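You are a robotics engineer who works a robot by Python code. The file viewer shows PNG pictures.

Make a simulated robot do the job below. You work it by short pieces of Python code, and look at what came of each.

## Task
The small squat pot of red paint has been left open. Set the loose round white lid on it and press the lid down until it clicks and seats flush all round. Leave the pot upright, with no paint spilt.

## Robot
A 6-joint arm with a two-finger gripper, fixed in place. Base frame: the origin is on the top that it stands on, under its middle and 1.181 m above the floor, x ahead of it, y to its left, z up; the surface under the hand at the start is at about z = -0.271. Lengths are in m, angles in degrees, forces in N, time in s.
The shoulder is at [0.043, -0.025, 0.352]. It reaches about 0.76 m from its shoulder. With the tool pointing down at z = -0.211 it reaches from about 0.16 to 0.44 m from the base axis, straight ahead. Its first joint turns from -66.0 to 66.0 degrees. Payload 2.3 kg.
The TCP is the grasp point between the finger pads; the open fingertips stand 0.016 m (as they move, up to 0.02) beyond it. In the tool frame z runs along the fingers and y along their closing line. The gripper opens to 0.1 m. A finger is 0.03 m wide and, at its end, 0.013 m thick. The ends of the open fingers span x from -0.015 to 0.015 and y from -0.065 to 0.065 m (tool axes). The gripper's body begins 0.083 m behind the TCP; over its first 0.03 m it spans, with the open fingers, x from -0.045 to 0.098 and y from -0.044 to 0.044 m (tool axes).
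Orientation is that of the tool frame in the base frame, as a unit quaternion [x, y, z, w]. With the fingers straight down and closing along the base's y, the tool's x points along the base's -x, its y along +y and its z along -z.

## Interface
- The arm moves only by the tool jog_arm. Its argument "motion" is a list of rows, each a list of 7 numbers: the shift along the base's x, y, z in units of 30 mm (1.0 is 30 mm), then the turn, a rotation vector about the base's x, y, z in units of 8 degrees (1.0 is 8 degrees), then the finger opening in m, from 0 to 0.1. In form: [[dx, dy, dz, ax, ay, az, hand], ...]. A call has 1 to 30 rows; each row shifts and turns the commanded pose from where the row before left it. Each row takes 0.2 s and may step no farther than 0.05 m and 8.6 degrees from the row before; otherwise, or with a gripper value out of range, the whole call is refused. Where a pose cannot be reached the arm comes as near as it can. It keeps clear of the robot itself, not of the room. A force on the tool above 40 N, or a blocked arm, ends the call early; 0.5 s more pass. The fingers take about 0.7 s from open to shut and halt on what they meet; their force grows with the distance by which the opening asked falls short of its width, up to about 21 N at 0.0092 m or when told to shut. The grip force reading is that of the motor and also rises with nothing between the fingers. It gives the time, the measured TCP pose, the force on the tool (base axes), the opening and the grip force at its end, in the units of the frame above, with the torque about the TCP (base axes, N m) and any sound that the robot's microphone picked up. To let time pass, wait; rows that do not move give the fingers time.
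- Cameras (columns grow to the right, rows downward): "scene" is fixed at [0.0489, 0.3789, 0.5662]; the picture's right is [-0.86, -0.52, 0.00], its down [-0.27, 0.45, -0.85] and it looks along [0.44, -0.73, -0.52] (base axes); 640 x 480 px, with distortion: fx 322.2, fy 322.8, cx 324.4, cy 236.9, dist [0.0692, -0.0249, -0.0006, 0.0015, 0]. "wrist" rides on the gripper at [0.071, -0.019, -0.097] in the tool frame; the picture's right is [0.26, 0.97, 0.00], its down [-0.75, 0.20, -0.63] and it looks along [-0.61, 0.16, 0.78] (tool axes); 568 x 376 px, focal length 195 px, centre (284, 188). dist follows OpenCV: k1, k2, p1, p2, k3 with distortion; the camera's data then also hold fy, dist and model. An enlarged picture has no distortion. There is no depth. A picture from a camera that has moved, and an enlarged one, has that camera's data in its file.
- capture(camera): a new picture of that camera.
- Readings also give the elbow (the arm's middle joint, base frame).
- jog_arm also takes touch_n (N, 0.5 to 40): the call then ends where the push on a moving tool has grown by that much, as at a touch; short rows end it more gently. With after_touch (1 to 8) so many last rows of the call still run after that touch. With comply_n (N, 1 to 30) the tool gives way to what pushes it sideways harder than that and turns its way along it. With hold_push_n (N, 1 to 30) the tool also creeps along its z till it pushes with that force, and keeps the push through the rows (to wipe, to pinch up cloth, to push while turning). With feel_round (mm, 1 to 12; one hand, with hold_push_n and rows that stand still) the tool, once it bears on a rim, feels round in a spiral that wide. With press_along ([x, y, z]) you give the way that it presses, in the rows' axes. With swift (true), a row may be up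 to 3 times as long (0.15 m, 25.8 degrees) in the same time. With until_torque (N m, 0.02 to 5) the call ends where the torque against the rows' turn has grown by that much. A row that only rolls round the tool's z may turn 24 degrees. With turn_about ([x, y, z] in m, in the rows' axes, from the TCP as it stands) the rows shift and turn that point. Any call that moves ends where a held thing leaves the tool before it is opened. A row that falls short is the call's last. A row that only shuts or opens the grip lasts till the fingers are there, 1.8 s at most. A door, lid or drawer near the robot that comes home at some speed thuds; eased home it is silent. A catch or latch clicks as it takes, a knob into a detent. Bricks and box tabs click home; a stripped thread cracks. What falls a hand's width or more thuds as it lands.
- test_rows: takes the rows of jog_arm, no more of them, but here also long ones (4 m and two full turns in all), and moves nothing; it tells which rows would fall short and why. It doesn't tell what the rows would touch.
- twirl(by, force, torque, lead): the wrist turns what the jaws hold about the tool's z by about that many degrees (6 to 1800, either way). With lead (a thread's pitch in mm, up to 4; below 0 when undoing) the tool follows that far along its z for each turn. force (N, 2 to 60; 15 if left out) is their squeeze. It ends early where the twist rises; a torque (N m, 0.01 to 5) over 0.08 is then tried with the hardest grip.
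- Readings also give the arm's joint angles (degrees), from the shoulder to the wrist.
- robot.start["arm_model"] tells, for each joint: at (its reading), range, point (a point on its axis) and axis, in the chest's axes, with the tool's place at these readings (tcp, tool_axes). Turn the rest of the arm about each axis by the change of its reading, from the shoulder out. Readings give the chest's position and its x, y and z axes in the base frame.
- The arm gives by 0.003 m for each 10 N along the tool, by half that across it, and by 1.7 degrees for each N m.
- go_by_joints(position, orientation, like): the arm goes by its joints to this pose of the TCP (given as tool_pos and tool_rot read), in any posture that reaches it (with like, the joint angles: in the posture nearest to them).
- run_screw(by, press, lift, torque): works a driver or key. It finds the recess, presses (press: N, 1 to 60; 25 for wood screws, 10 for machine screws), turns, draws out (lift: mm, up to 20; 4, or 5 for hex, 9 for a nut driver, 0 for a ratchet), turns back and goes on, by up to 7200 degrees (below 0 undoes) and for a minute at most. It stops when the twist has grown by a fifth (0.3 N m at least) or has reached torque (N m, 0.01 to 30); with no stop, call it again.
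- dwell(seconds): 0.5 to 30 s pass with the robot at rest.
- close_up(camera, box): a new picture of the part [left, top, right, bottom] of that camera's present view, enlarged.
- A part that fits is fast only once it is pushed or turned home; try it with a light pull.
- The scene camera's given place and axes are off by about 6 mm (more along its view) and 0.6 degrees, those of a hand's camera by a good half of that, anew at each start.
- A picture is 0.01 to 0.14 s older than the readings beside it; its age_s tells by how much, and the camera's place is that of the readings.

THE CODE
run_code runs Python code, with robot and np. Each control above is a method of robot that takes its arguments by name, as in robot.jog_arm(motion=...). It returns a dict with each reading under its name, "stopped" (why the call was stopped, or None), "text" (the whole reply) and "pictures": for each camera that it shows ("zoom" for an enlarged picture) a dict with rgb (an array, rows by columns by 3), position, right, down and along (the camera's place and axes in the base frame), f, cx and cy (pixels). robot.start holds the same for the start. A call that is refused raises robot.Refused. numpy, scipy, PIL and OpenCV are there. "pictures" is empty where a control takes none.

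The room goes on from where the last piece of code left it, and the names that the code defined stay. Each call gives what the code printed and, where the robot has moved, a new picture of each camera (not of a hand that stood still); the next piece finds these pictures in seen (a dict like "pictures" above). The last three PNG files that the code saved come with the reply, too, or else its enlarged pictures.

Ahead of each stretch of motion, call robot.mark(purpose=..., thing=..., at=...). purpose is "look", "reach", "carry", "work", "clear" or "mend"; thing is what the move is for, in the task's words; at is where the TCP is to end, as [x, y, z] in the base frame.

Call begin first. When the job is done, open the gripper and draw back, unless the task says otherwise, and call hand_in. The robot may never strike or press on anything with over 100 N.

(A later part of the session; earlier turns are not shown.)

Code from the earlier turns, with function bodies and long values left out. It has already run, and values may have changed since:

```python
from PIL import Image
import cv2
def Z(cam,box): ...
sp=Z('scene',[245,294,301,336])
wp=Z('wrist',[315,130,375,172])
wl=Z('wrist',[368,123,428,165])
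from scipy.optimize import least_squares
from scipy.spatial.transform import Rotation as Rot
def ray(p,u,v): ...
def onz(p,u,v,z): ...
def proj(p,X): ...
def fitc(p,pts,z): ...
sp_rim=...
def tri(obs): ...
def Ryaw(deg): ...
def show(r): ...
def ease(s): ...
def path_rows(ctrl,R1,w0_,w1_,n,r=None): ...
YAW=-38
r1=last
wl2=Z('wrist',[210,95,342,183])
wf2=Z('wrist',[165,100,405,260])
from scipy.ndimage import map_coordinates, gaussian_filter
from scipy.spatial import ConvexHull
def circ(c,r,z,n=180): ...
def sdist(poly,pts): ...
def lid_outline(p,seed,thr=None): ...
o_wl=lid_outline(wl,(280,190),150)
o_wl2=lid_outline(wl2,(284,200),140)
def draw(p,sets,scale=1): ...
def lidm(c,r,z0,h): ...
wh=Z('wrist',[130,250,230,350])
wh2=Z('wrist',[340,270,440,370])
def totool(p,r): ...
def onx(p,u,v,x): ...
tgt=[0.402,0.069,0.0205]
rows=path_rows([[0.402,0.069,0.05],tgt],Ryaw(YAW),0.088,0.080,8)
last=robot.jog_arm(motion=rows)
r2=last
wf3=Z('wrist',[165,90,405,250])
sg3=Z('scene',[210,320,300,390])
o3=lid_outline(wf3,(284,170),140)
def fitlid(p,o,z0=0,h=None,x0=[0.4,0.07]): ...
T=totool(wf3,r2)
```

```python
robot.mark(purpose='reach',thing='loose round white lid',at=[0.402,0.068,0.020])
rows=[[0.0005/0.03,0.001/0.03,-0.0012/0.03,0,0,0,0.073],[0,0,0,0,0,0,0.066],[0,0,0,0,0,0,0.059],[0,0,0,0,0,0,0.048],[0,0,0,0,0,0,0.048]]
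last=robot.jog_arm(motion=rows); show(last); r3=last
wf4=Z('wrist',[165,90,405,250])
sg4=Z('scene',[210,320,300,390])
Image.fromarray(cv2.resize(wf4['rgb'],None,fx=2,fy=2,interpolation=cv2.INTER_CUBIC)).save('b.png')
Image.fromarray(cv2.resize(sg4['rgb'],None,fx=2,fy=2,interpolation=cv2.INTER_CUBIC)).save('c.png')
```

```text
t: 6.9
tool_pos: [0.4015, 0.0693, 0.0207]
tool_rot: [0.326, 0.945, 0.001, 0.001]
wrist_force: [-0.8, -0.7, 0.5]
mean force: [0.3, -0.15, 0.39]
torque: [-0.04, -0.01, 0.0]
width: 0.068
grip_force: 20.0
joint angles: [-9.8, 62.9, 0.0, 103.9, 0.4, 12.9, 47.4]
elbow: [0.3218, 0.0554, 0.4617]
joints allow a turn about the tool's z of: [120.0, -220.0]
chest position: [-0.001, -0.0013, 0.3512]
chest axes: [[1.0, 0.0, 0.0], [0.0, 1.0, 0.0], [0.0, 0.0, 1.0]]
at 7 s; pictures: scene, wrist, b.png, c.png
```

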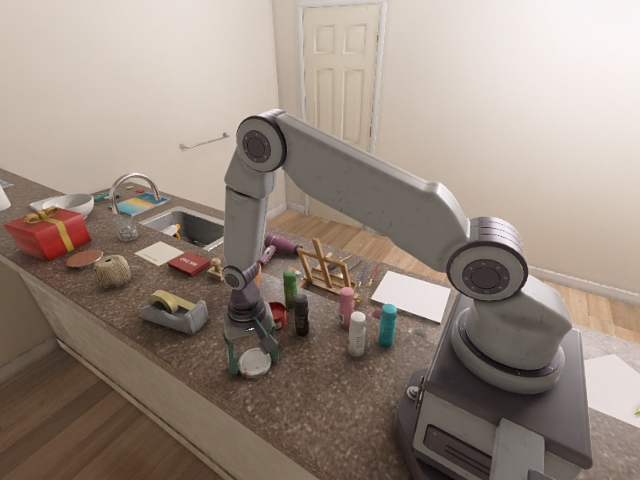

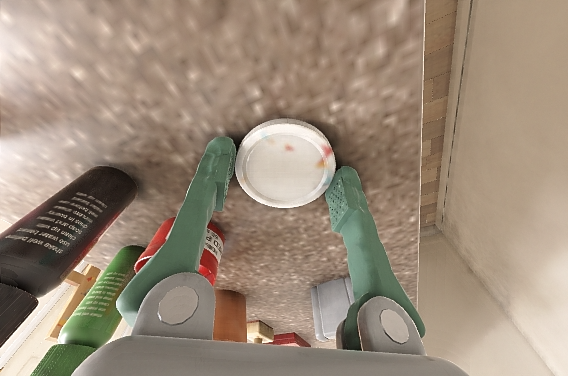

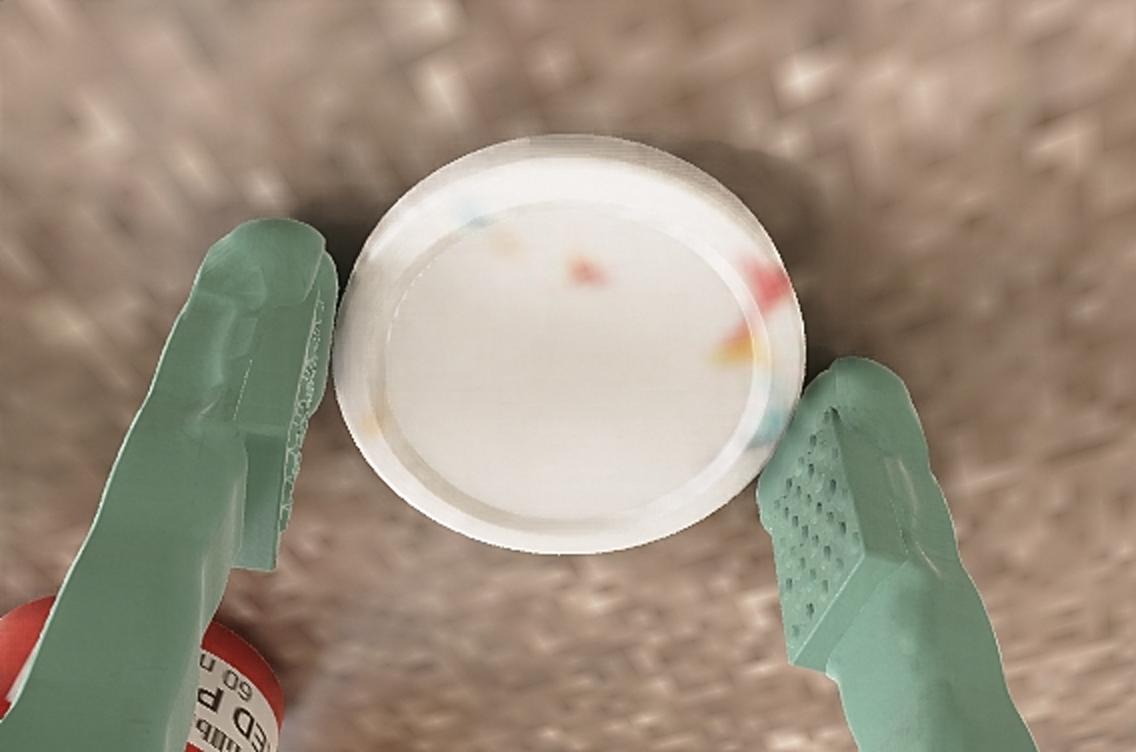

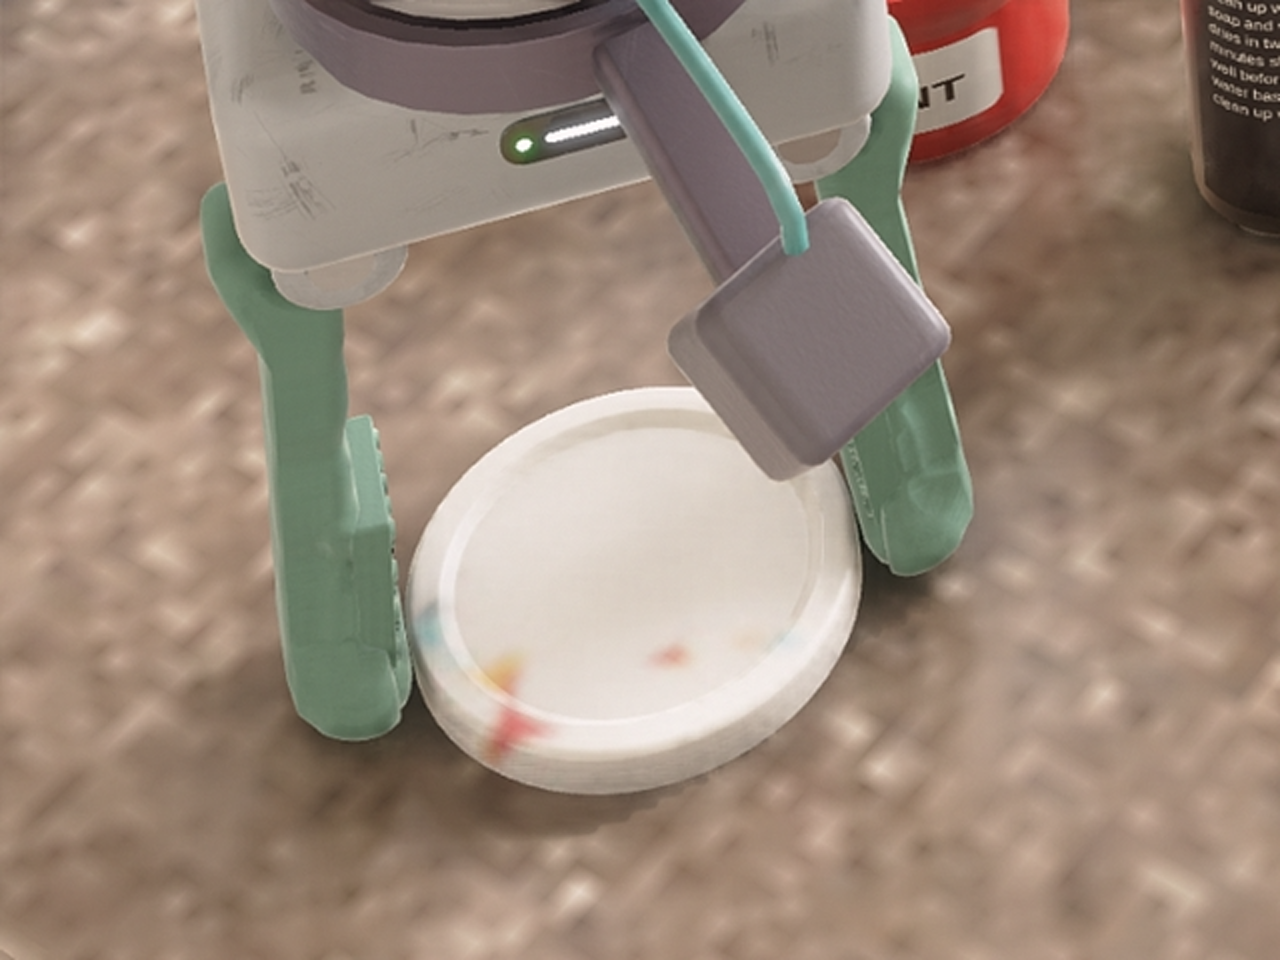

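```python
robot.mark(purpose='carry',thing='loose round white lid, to the pot of red paint',at=[0.441,-0.040,0.056])
rows=path_rows([[0.4015,0.0693,0.11],[0.447,0.01,0.14],[0.441,-0.040,0.098]],None,0.048,0.048,14)
last=robot.jog_arm(motion=rows); show(last); r4=last
wf5=Z('wrist',[185,80,385,213])
sg5=Z('scene',[228,262,328,338])
Image.fromarray(cv2.resize(wf5['rgb'],None,fx=2,fy=2,interpolation=cv2.INTER_CUBIC)).save('b.png')
Image.fromarray(cv2.resize(sg5['rgb'],None,fx=2,fy=2,interpolation=cv2.INTER_CUBIC)).save('c.png')
```

```text
t: 10.2
tool_pos: [0.4421, -0.0409, 0.0984]
tool_rot: [0.326, 0.945, 0.002, 0.001]
wrist_force: [0.2, -0.4, -0.4]
torque: [0.0, 0.03, 0.01]
width: 0.068
grip_force: 20.4
joint angles: [5.3, 52.9, 0.0, 98.3, 0.4, 28.6, 32.4]
elbow: [0.3013, -0.0293, 0.5107]
joints allow a turn about the tool's z of: [140.0, -200.0]
chest position: [-0.001, -0.0013, 0.3512]
chest axes: [[1.0, 0.0, 0.0], [0.0, 1.0, 0.0], [0.0, 0.0, 1.0]]
at 10 s; pictures: scene, wrist, b.png, c.png
```

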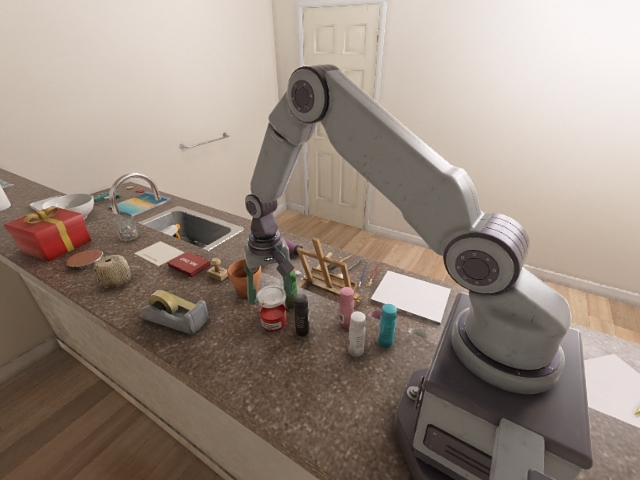

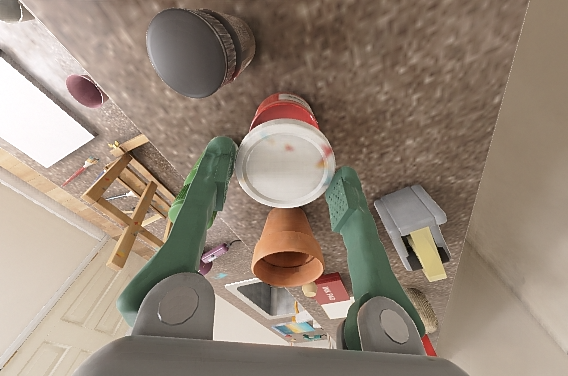

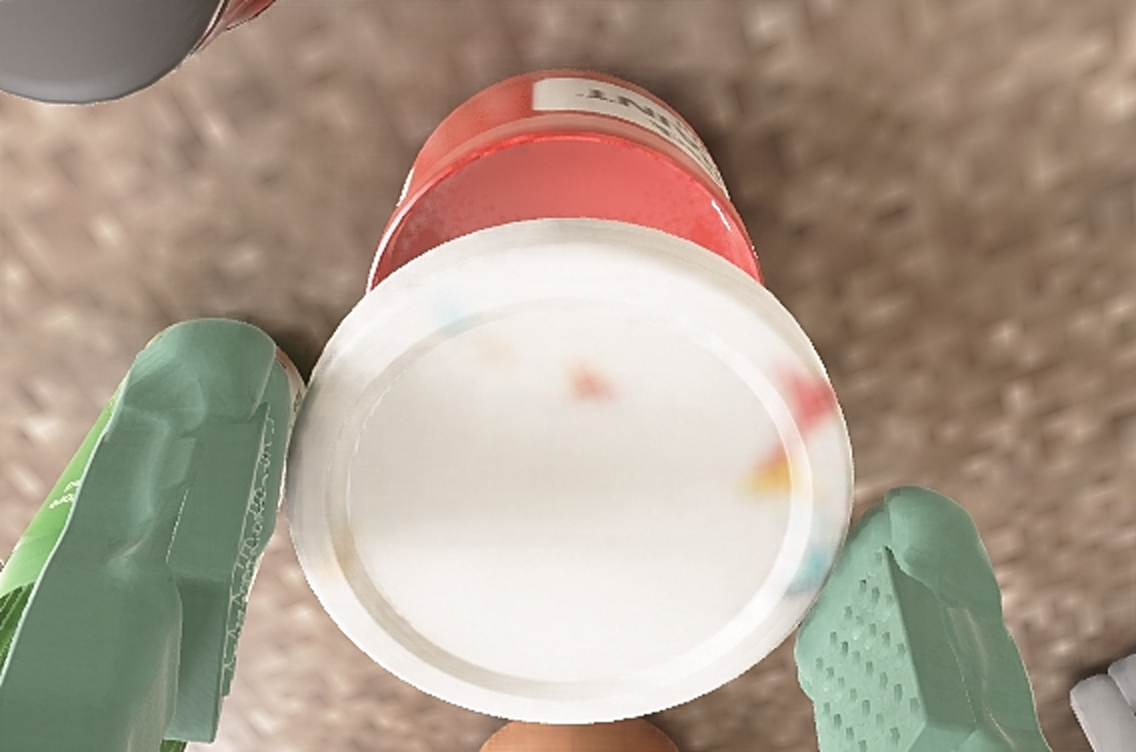

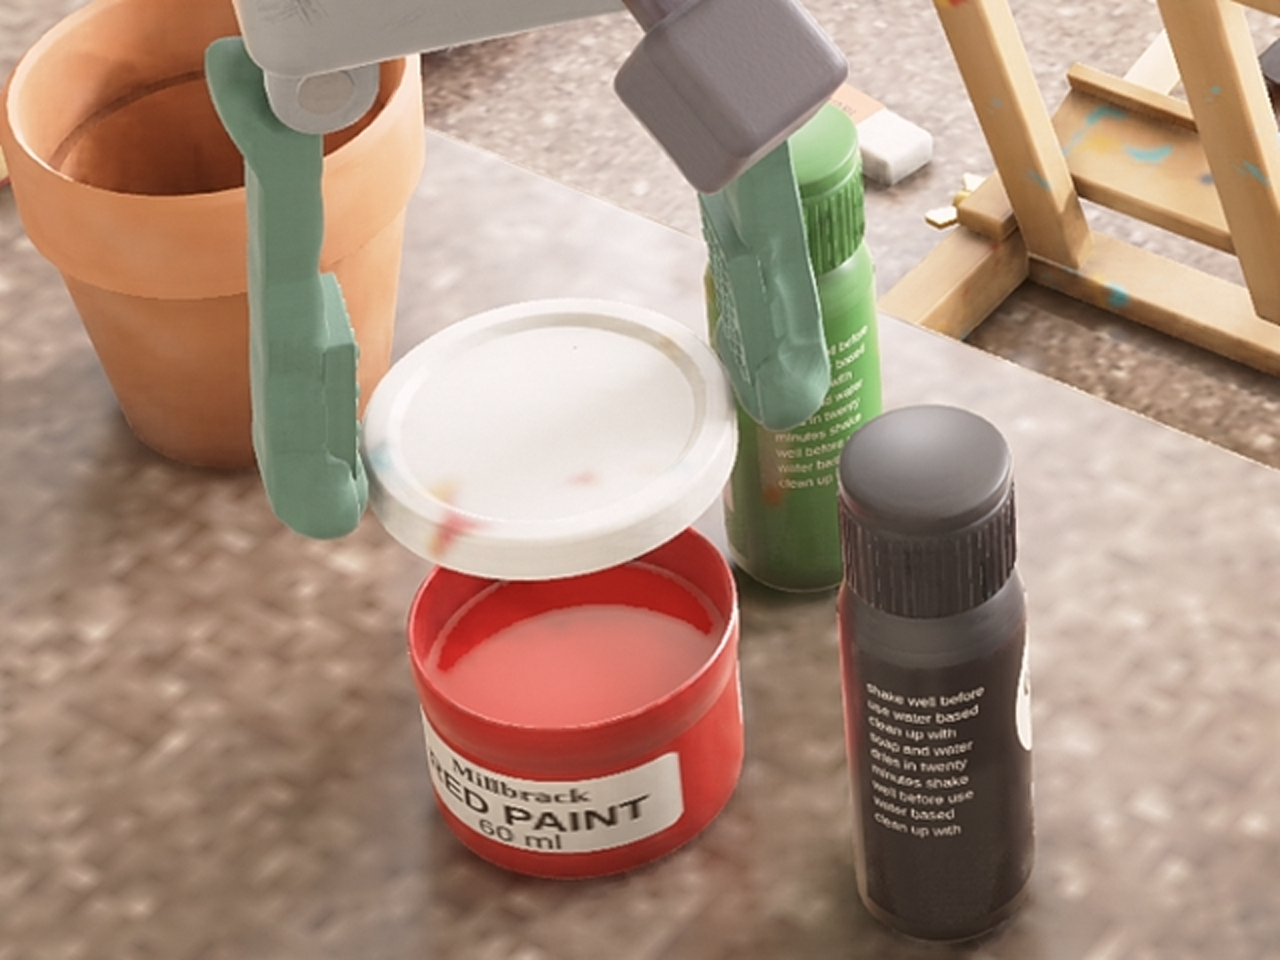

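```python
def refine(p,pts,normals,rng=5,chan=None):
    im=gaussian_filter(p['rgb'].astype(float),(0.8,0.8,0))
    out=[];s=np.arange(-rng,rng+.01,0.25)
    for q,n in zip(pts,normals):
        t=np.array([-n[1],n[0]])
        prof=np.mean([np.stack([map_coordinates(im[:,:,c],[q[1]+s*n[1]+k*t[1],q[0]+s*n[0]+k*t[0]],order=1) for c in range(3)],1) for k in(-2,-1,0,1,2)],0)
        if chan is not None: g=np.abs(np.gradient(prof@np.array(chan)))
        else: g=np.linalg.norm(np.gradient(prof,axis=0),axis=1)
        g=gaussian_filter(g,2)
        out.append(q+s[np.argmax(g)]*n)
    return np.array(out)
def hullpts(P,n=70):
    h=ConvexHull(P);V=P[h.vertices];V=np.vstack([V,V[:1]])
    L=np.r_[0,np.cumsum(np.linalg.norm(np.diff(V,axis=0),axis=1))]
    s=np.linspace(0,L[-1],n,endpoint=False)
    f=lambda s:np.c_[np.interp(s%L[-1],L,V[:,0]),np.interp(s%L[-1],L,V[:,1])]
    t=f(s+2)-f(s-2);t/=np.linalg.norm(t,axis=1)[:,None]
    return f(s),np.c_[t[:,1],-t[:,0]]
zl=r4['tool_pos'][2]-r3['tool_pos'][2]
print('cam dz',wf5['position'][2]-wf4['position'][2],zl)
H=lambda L:np.array(L,float)/2-0.25
l_w=H([(286,480),(310,375),(375,290),(470,235),(575,217),(680,238),(765,290),(830,380),(853,480),(830,580),(750,670),(580,723),(420,680),(325,590)])
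l_s=H([(363,440),(400,362),(480,314),(580,297),(670,318),(725,370),(737,435),(710,505),(630,560),(525,579),(430,560),(380,520)])
def fitlid2(p,pts,z0,x0):
    x,_=fitlid(p,pts,z0,x0=x0)
    q,n=hullpts(proj(p,lidm(x[:2],x[2],z0,x[3])))
    o=refine(p,q,n,3)
    return fitlid(p,o,z0,x0=x0),o
a,o5=fitlid2(wf5,l_w,zl,[0.44,-0.04]);print('lid wrist',a)
b,os5=fitlid2(sg5,l_s,zl,[0.43,-0.02]);print('lid scene',b)
c4,o4=fitlid2(wf4,lid_outline(wf4,(284,170),140),0,[0.4,0.07]);print('lid wrist at grasp',c4,c4[0][:2]-wf4['position'][:2],a[0][:2]-wf5['position'][:2])
rim_w=H([(368,288),(385,243),(420,197),(470,160),(520,139),(570,132),(620,138),(670,160),(715,196),(748,240),(763,280)])
base_w=H([(420,152),(445,120),(490,87),(540,71),(580,69),(620,78),(665,103),(697,135)])
rim_s=H([(408,630),(418,675),(460,710),(550,729),(640,713),(705,670),(738,605),(725,555),(700,530),(432,572)])
base_s=H([(440,822),(480,858),(530,875),(580,878),(650,863),(710,822),(740,775)])
print('base',fitc(wf5,base_w,0),fitc(sg5,base_s,0))
for z in (0.035,0.037,0.039): print(z,fitc(wf5,rim_w,z),fitc(sg5,rim_s,z))
wp5=Z('wrist',[236,84,332,148])
Image.fromarray(draw(wp5,[],2)).save('a.png')
Image.fromarray(draw(wf5,[(o5,(0,0,255)),(rim_w,(0,255,0)),(base_w,(0,255,255))],2)).save('b.png')
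Image.fromarray(draw(sg5,[(os5,(0,0,255)),(rim_s,(0,255,0)),(base_s,(0,255,255))],2)).save('c.png')
```

```text
cam dz 0.0769 0.0777
lid wrist (array([ 0.4437, -0.0404,  0.0337,  0.0092]), np.float64(0.16042107097767078))
lid scene (array([ 0.429 , -0.0219,  0.0322,  0.008 ]), np.float64(0.2081140284191747))
lid wrist at grasp (array([0.4067, 0.0697, 0.0341, 0.0089]), np.float64(0.17058781990816385)) [ 0.0706 -0.0287] [ 0.07   -0.0285]
base (array([ 0.4432, -0.0403,  0.0295]), 6e-05) (array([ 0.4307, -0.0237,  0.0291]), 0.00013)
0.035 (array([ 0.4449, -0.0407,  0.0312]), 0.00019) (array([ 0.4317, -0.0255,  0.0294]), 0.00031)
0.037 (array([ 0.444 , -0.0403,  0.0308]), 0.00018) (array([ 0.4302, -0.024 ,  0.0293]), 0.00031)
0.039 (array([ 0.4431, -0.04  ,  0.0304]), 0.00018) (array([ 0.4288, -0.0225,  0.0292]), 0.00031)
at 10 s; pictures: a.png, b.png, c.png
```

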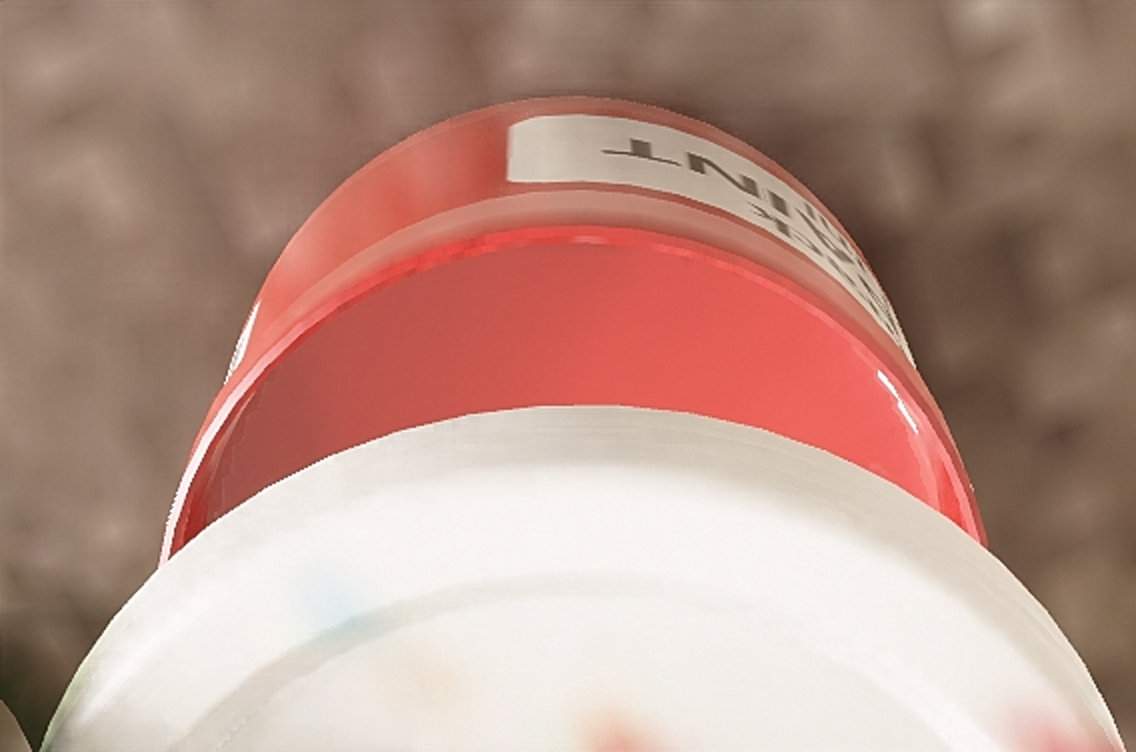

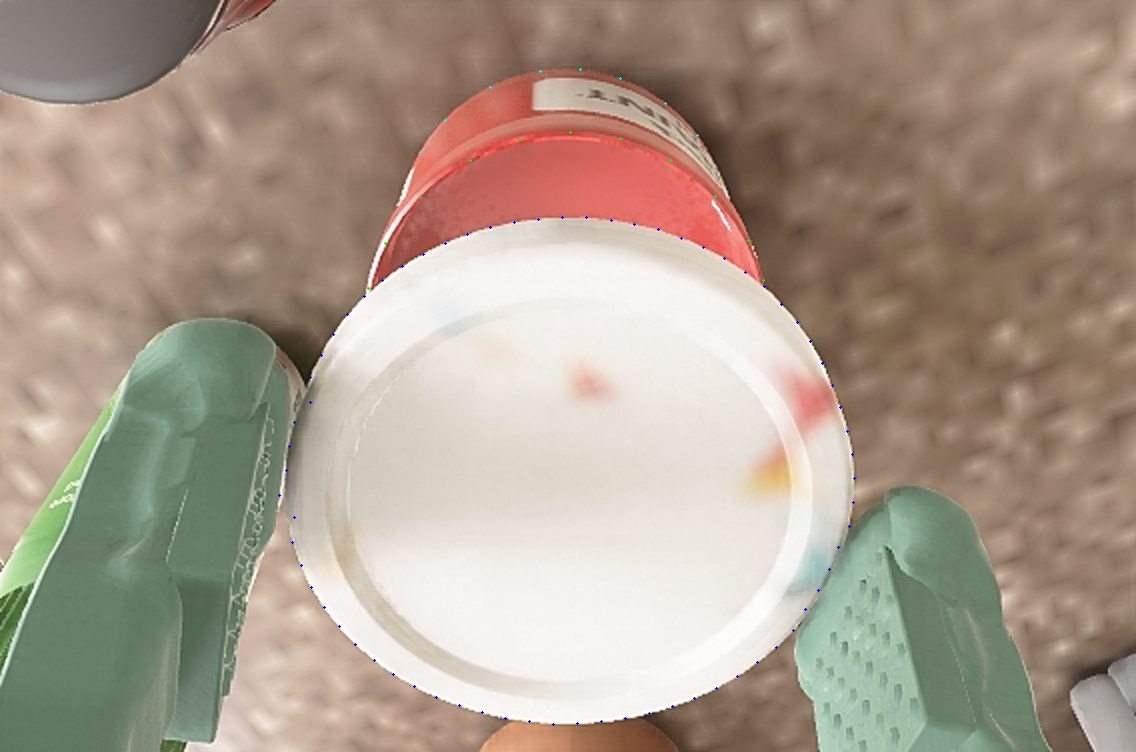

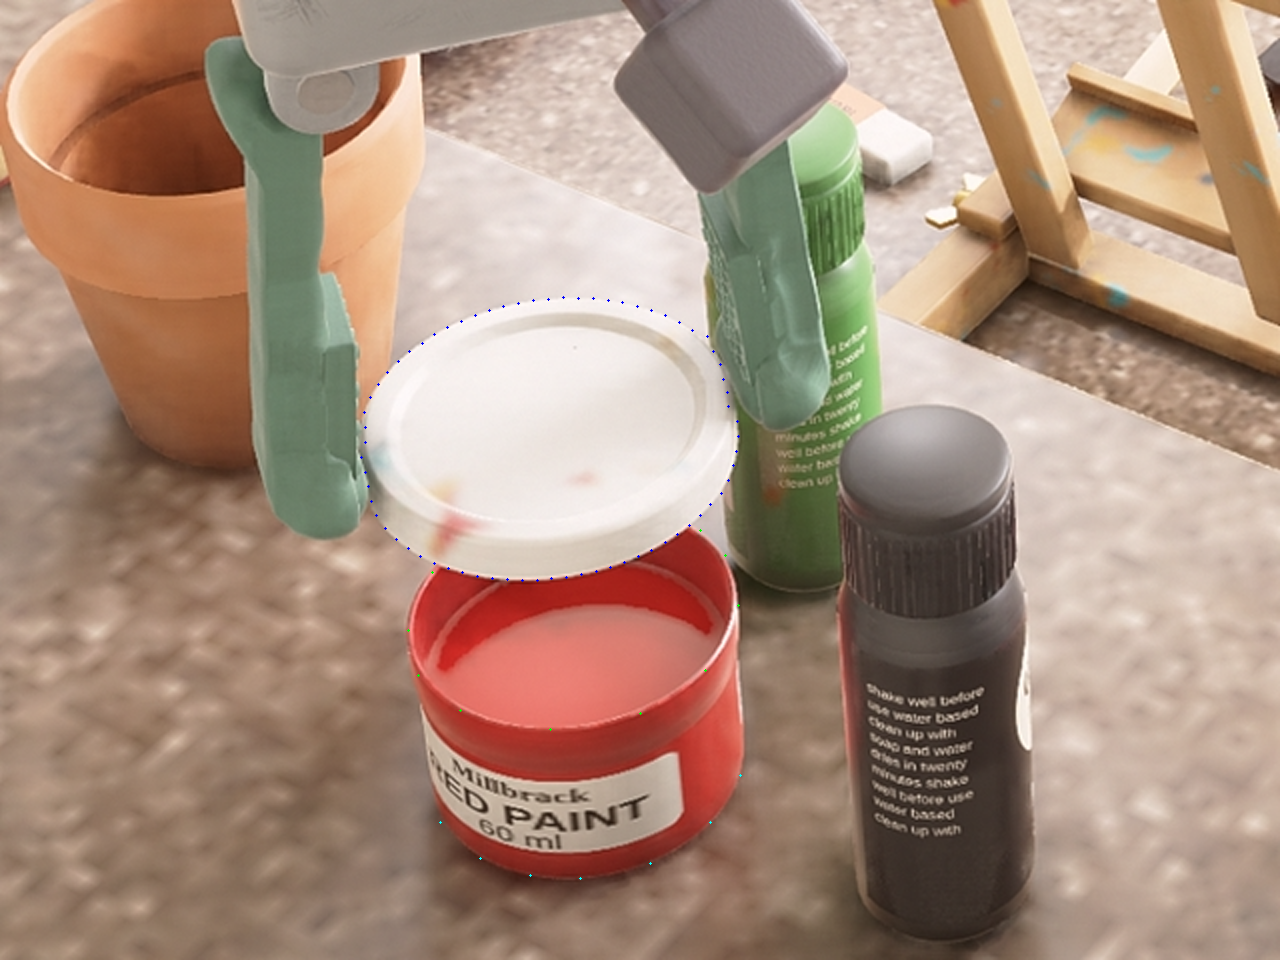

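```python
robot.mark(purpose='carry',thing='loose round white lid, onto the pot of red paint',at=[0.442,-0.041,0.056])
p=np.array(last['tool_pos'])
rows=path_rows([[p[0],p[1]-0.0002,0.0635]],None,0.048,0.048,7)
last=robot.jog_arm(motion=rows); show(last); r5=last
wf6=Z('wrist',[205,100,365,212])
sg6=Z('scene',[238,284,308,337])
Image.fromarray(draw(wf6,[],2)).save('b.png')
Image.fromarray(draw(sg6,[],2)).save('c.png')
```

```text
t: 11.9
tool_pos: [0.4406, -0.0392, 0.0626]
tool_rot: [0.326, 0.945, 0.002, 0.001]
wrist_force: [1.1, -0.2, -0.4]
torque: [-0.04, -0.01, -0.03]
width: 0.068
grip_force: 19.7
joint angles: [5.2, 58.5, 0.0, 96.8, 0.4, 24.5, 32.4]
elbow: [0.3142, -0.0291, 0.4834]
joints allow a turn about the tool's z of: [140.0, -200.0]
chest position: [-0.001, -0.0013, 0.3512]
chest axes: [[1.0, 0.0, 0.0], [0.0, 1.0, 0.0], [0.0, 0.0, 1.0]]
at 12 s; pictures: scene, wrist, b.png, c.png
```

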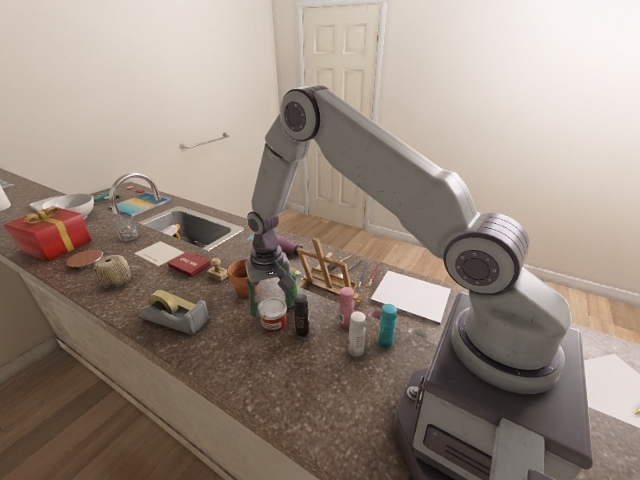

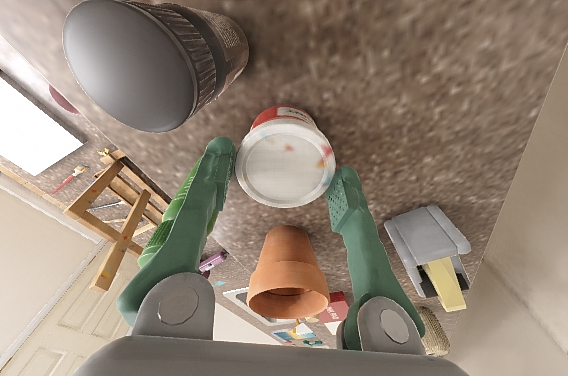

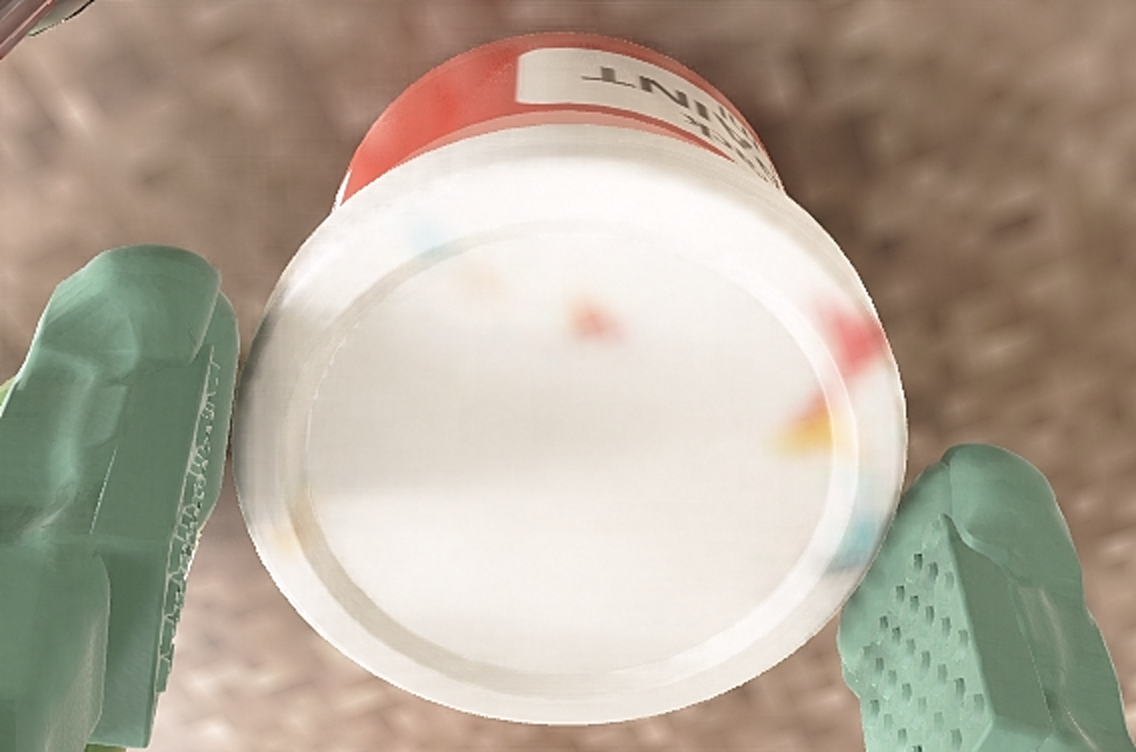

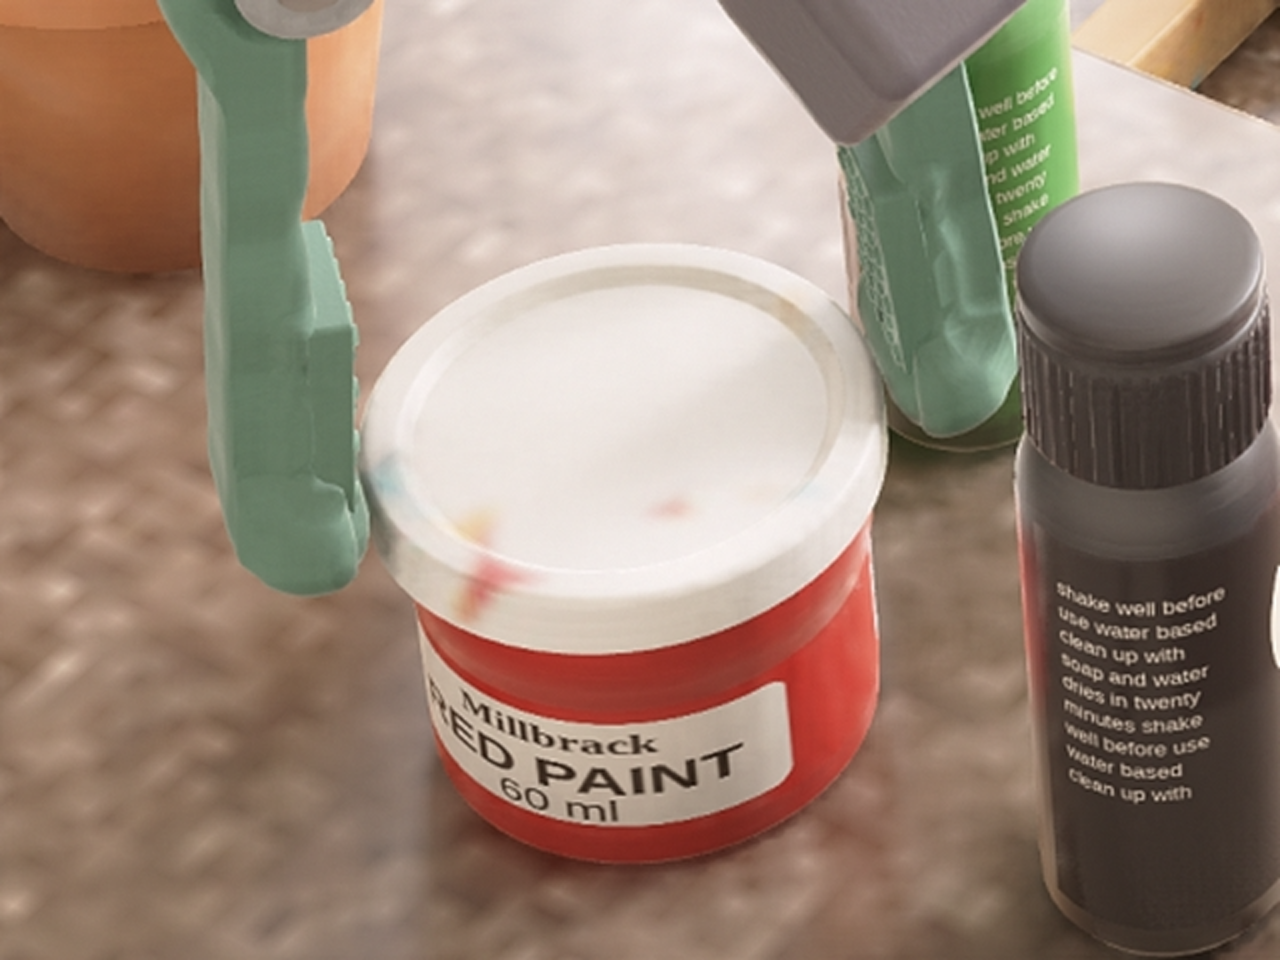

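```python
l_w=H([(232,440),(265,310),(340,207),(450,145),(575,124),(700,147),(790,197),(875,315),(907,440),(880,550),(780,660),(580,725),(390,672),(280,570)])
l_s=H([(361,445),(410,340),(520,268),(660,242),(780,268),(860,330),(887,440),(860,530),(740,622),(595,654),(460,630),(385,570)])
base_w=H([(365,136),(405,88),(460,54),(520,35),(570,32),(630,41),(690,69),(735,108)])
base_s=H([(445,770),(490,820),(560,853),(640,863),(730,850),(810,810),(868,745)])
def fitarc(p,pts,z,r=None,rng=3):
    c,_=fitc(p,pts,z)
    P=np.array([onz(p,u,v,z)[:2] for u,v in pts])-c[:2]
    t=np.unwrap(np.arctan2(P[:,1],P[:,0]));t=np.linspace(t.min(),t.max(),40)
    C=lambda t:proj(p,np.c_[c[0]+c[2]*np.cos(t),c[1]+c[2]*np.sin(t),np.full(len(t),z)])
    d=C(t+.01)-C(t-.01);d/=np.linalg.norm(d,axis=1)[:,None]
    o=refine(p,C(t),np.c_[d[:,1],-d[:,0]],rng,chan=[1,-0.3,-0.3])
    P=np.array([onz(p,u,v,z)[:2] for u,v in o])
    f=least_squares(lambda x:(np.linalg.norm(P-x[:2],axis=1)-(r or x[2]))*5000,c,loss='cauchy')
    return np.round(f.x,4)
print('cam z',wf6['position'],wf5['position'],wf4['position'])
for zl in (0.0415,0.0425):
    print(zl,'lid wrist',fitlid2(wf6,l_w,zl,[0.44,-0.04])[0],'scene',fitlid2(sg6,l_s,zl,[0.43,-0.02])[0])
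print('base wrist',fitarc(wf6,base_w,0.001),fitarc(wf6,base_w,0.001,0.0297),'scene',fitarc(sg6,base_s,0.001))
print('rim scene',[fitarc(sp,np.array(sp_rim,float),z) for z in (0.037,0.038,0.039)])
```

```text
cam z [ 0.3734 -0.0113  0.1603] [ 0.3737 -0.0119  0.1951] [0.3361 0.0984 0.1182]
0.0415 lid wrist (array([ 0.444 , -0.0403,  0.0342,  0.0089]), np.float64(0.23312172711607104)) scene (array([ 0.4297, -0.022 ,  0.0325,  0.0078]), np.float64(0.12277748265154287))
0.0425 lid wrist (array([ 0.4434, -0.04  ,  0.0339,  0.0089]), np.float64(0.22186838230881278)) scene (array([ 0.4289, -0.0212,  0.0324,  0.0078]), np.float64(0.16497729683320017))
base wrist [ 0.4429 -0.0406  0.0296] [ 0.443  -0.0406  0.0295] scene [ 0.4293 -0.0227  0.0285]
rim scene [array([ 0.4299, -0.0234,  0.0292]), array([ 0.4292, -0.0227,  0.0291]), array([ 0.4285, -0.0219,  0.0291])]
at 12 s; pictures: none, as the robot has not moved
```

```python
robot.mark(purpose='carry',thing='loose round white lid, onto the pot of red paint',at=[0.4405,-0.040,0.055])
rows=[[-0.0004/0.03,-0.0006/0.03,-0.0015/0.03,0,0,0,0.048]]+[[0,0,-0.0015/0.03,0,0,0,0.048] for _ in range(8)]
last=robot.jog_arm(motion=rows,touch_n=4); show(last); r6=last
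wf7=Z('wrist',[205,100,365,212])
sg7=Z('scene',[238,284,308,337])
Image.fromarray(draw(wf7,[],2)).save('b.png')
Image.fromarray(draw(sg7,[],2)).save('c.png')
```

```text
t: 13.8
tool_pos: [0.4409, -0.0404, 0.0545]
tool_rot: [0.326, 0.945, 0.002, 0.001]
wrist_force: [-0.4, -0.1, -0.3]
torque: [-0.05, -0.05, -0.02]
width: 0.0676
grip_force: 19.9
joint angles: [5.4, 59.6, 0.0, 96.3, 0.4, 23.8, 32.3]
elbow: [0.3191, -0.0295, 0.4802]
joints allow a turn about the tool's z of: [140.0, -200.0]
chest position: [-0.001, -0.0013, 0.3512]
chest axes: [[1.0, 0.0, 0.0], [0.0, 1.0, 0.0], [0.0, 0.0, 1.0]]
stopped in row 7: the force on the tool changed by as much as was asked; the commanded pose now lies on the row's line, as far along as the tool got
at 14 s; pictures: scene, wrist, b.png, c.png
```

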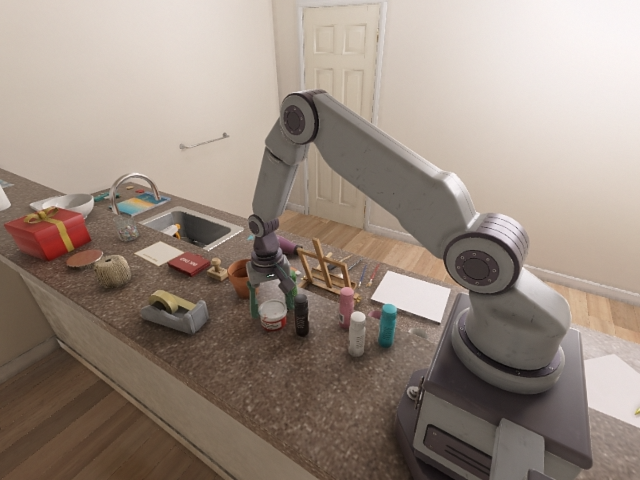

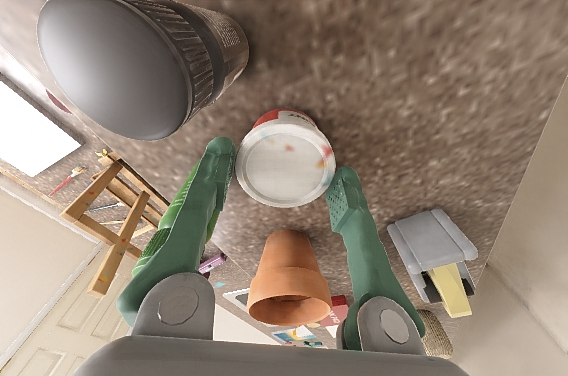

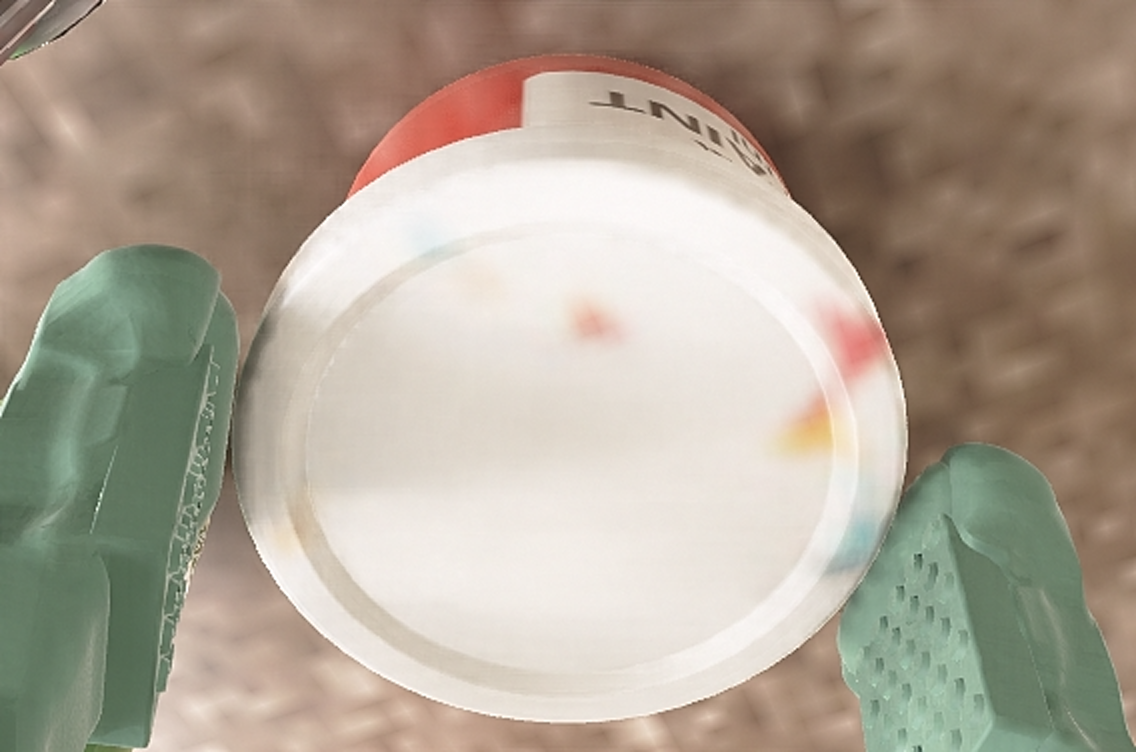

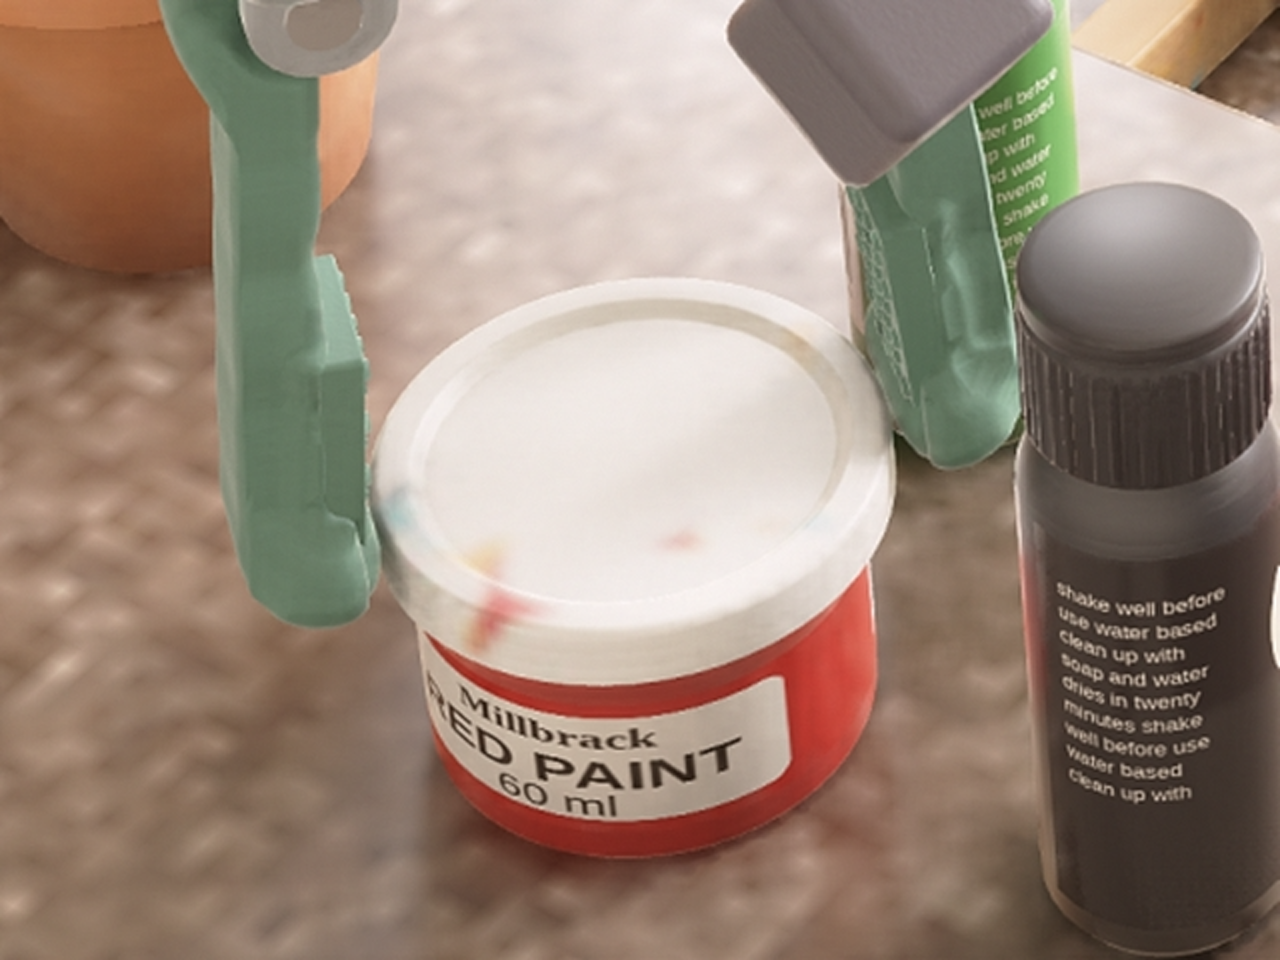

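```python
robot.mark(purpose='work',thing='press the lid down on the pot until it clicks',at=[0.441,-0.040,0.051])
last=robot.jog_arm(motion=[[0,0,0,0,0,0,0.048]]*6,hold_push_n=24); show(last); r7=last
wf8=Z('wrist',[205,100,365,212])
sg8=Z('scene',[238,284,308,337])
Image.fromarray(draw(wf8,[],2)).save('b.png')
Image.fromarray(draw(sg8,[],2)).save('c.png')
```

```text
t: 15.1
tool_pos: [0.442, -0.0412, 0.0535]
tool_rot: [0.326, 0.945, 0.002, 0.0]
wrist_force: [-5.8, -0.1, 23.7]
mean force: [-4.84, 0.52, 18.73]
torque: [0.01, 0.1, -0.02]
width: 0.0676
grip_force: 19.8
joint angles: [5.3, 60.0, 0.0, 95.8, 0.4, 24.0, 32.4]
elbow: [0.3228, -0.0324, 0.4798]
joints allow a turn about the tool's z of: [140.0, -200.0]
chest position: [-0.0011, -0.0013, 0.3512]
chest axes: [[1.0, 0.0, 0.0002], [0.0, 1.0, 0.0], [-0.0002, 0.0, 1.0]]
heard: snap
at 15 s; pictures: scene, wrist, b.png, c.png
```

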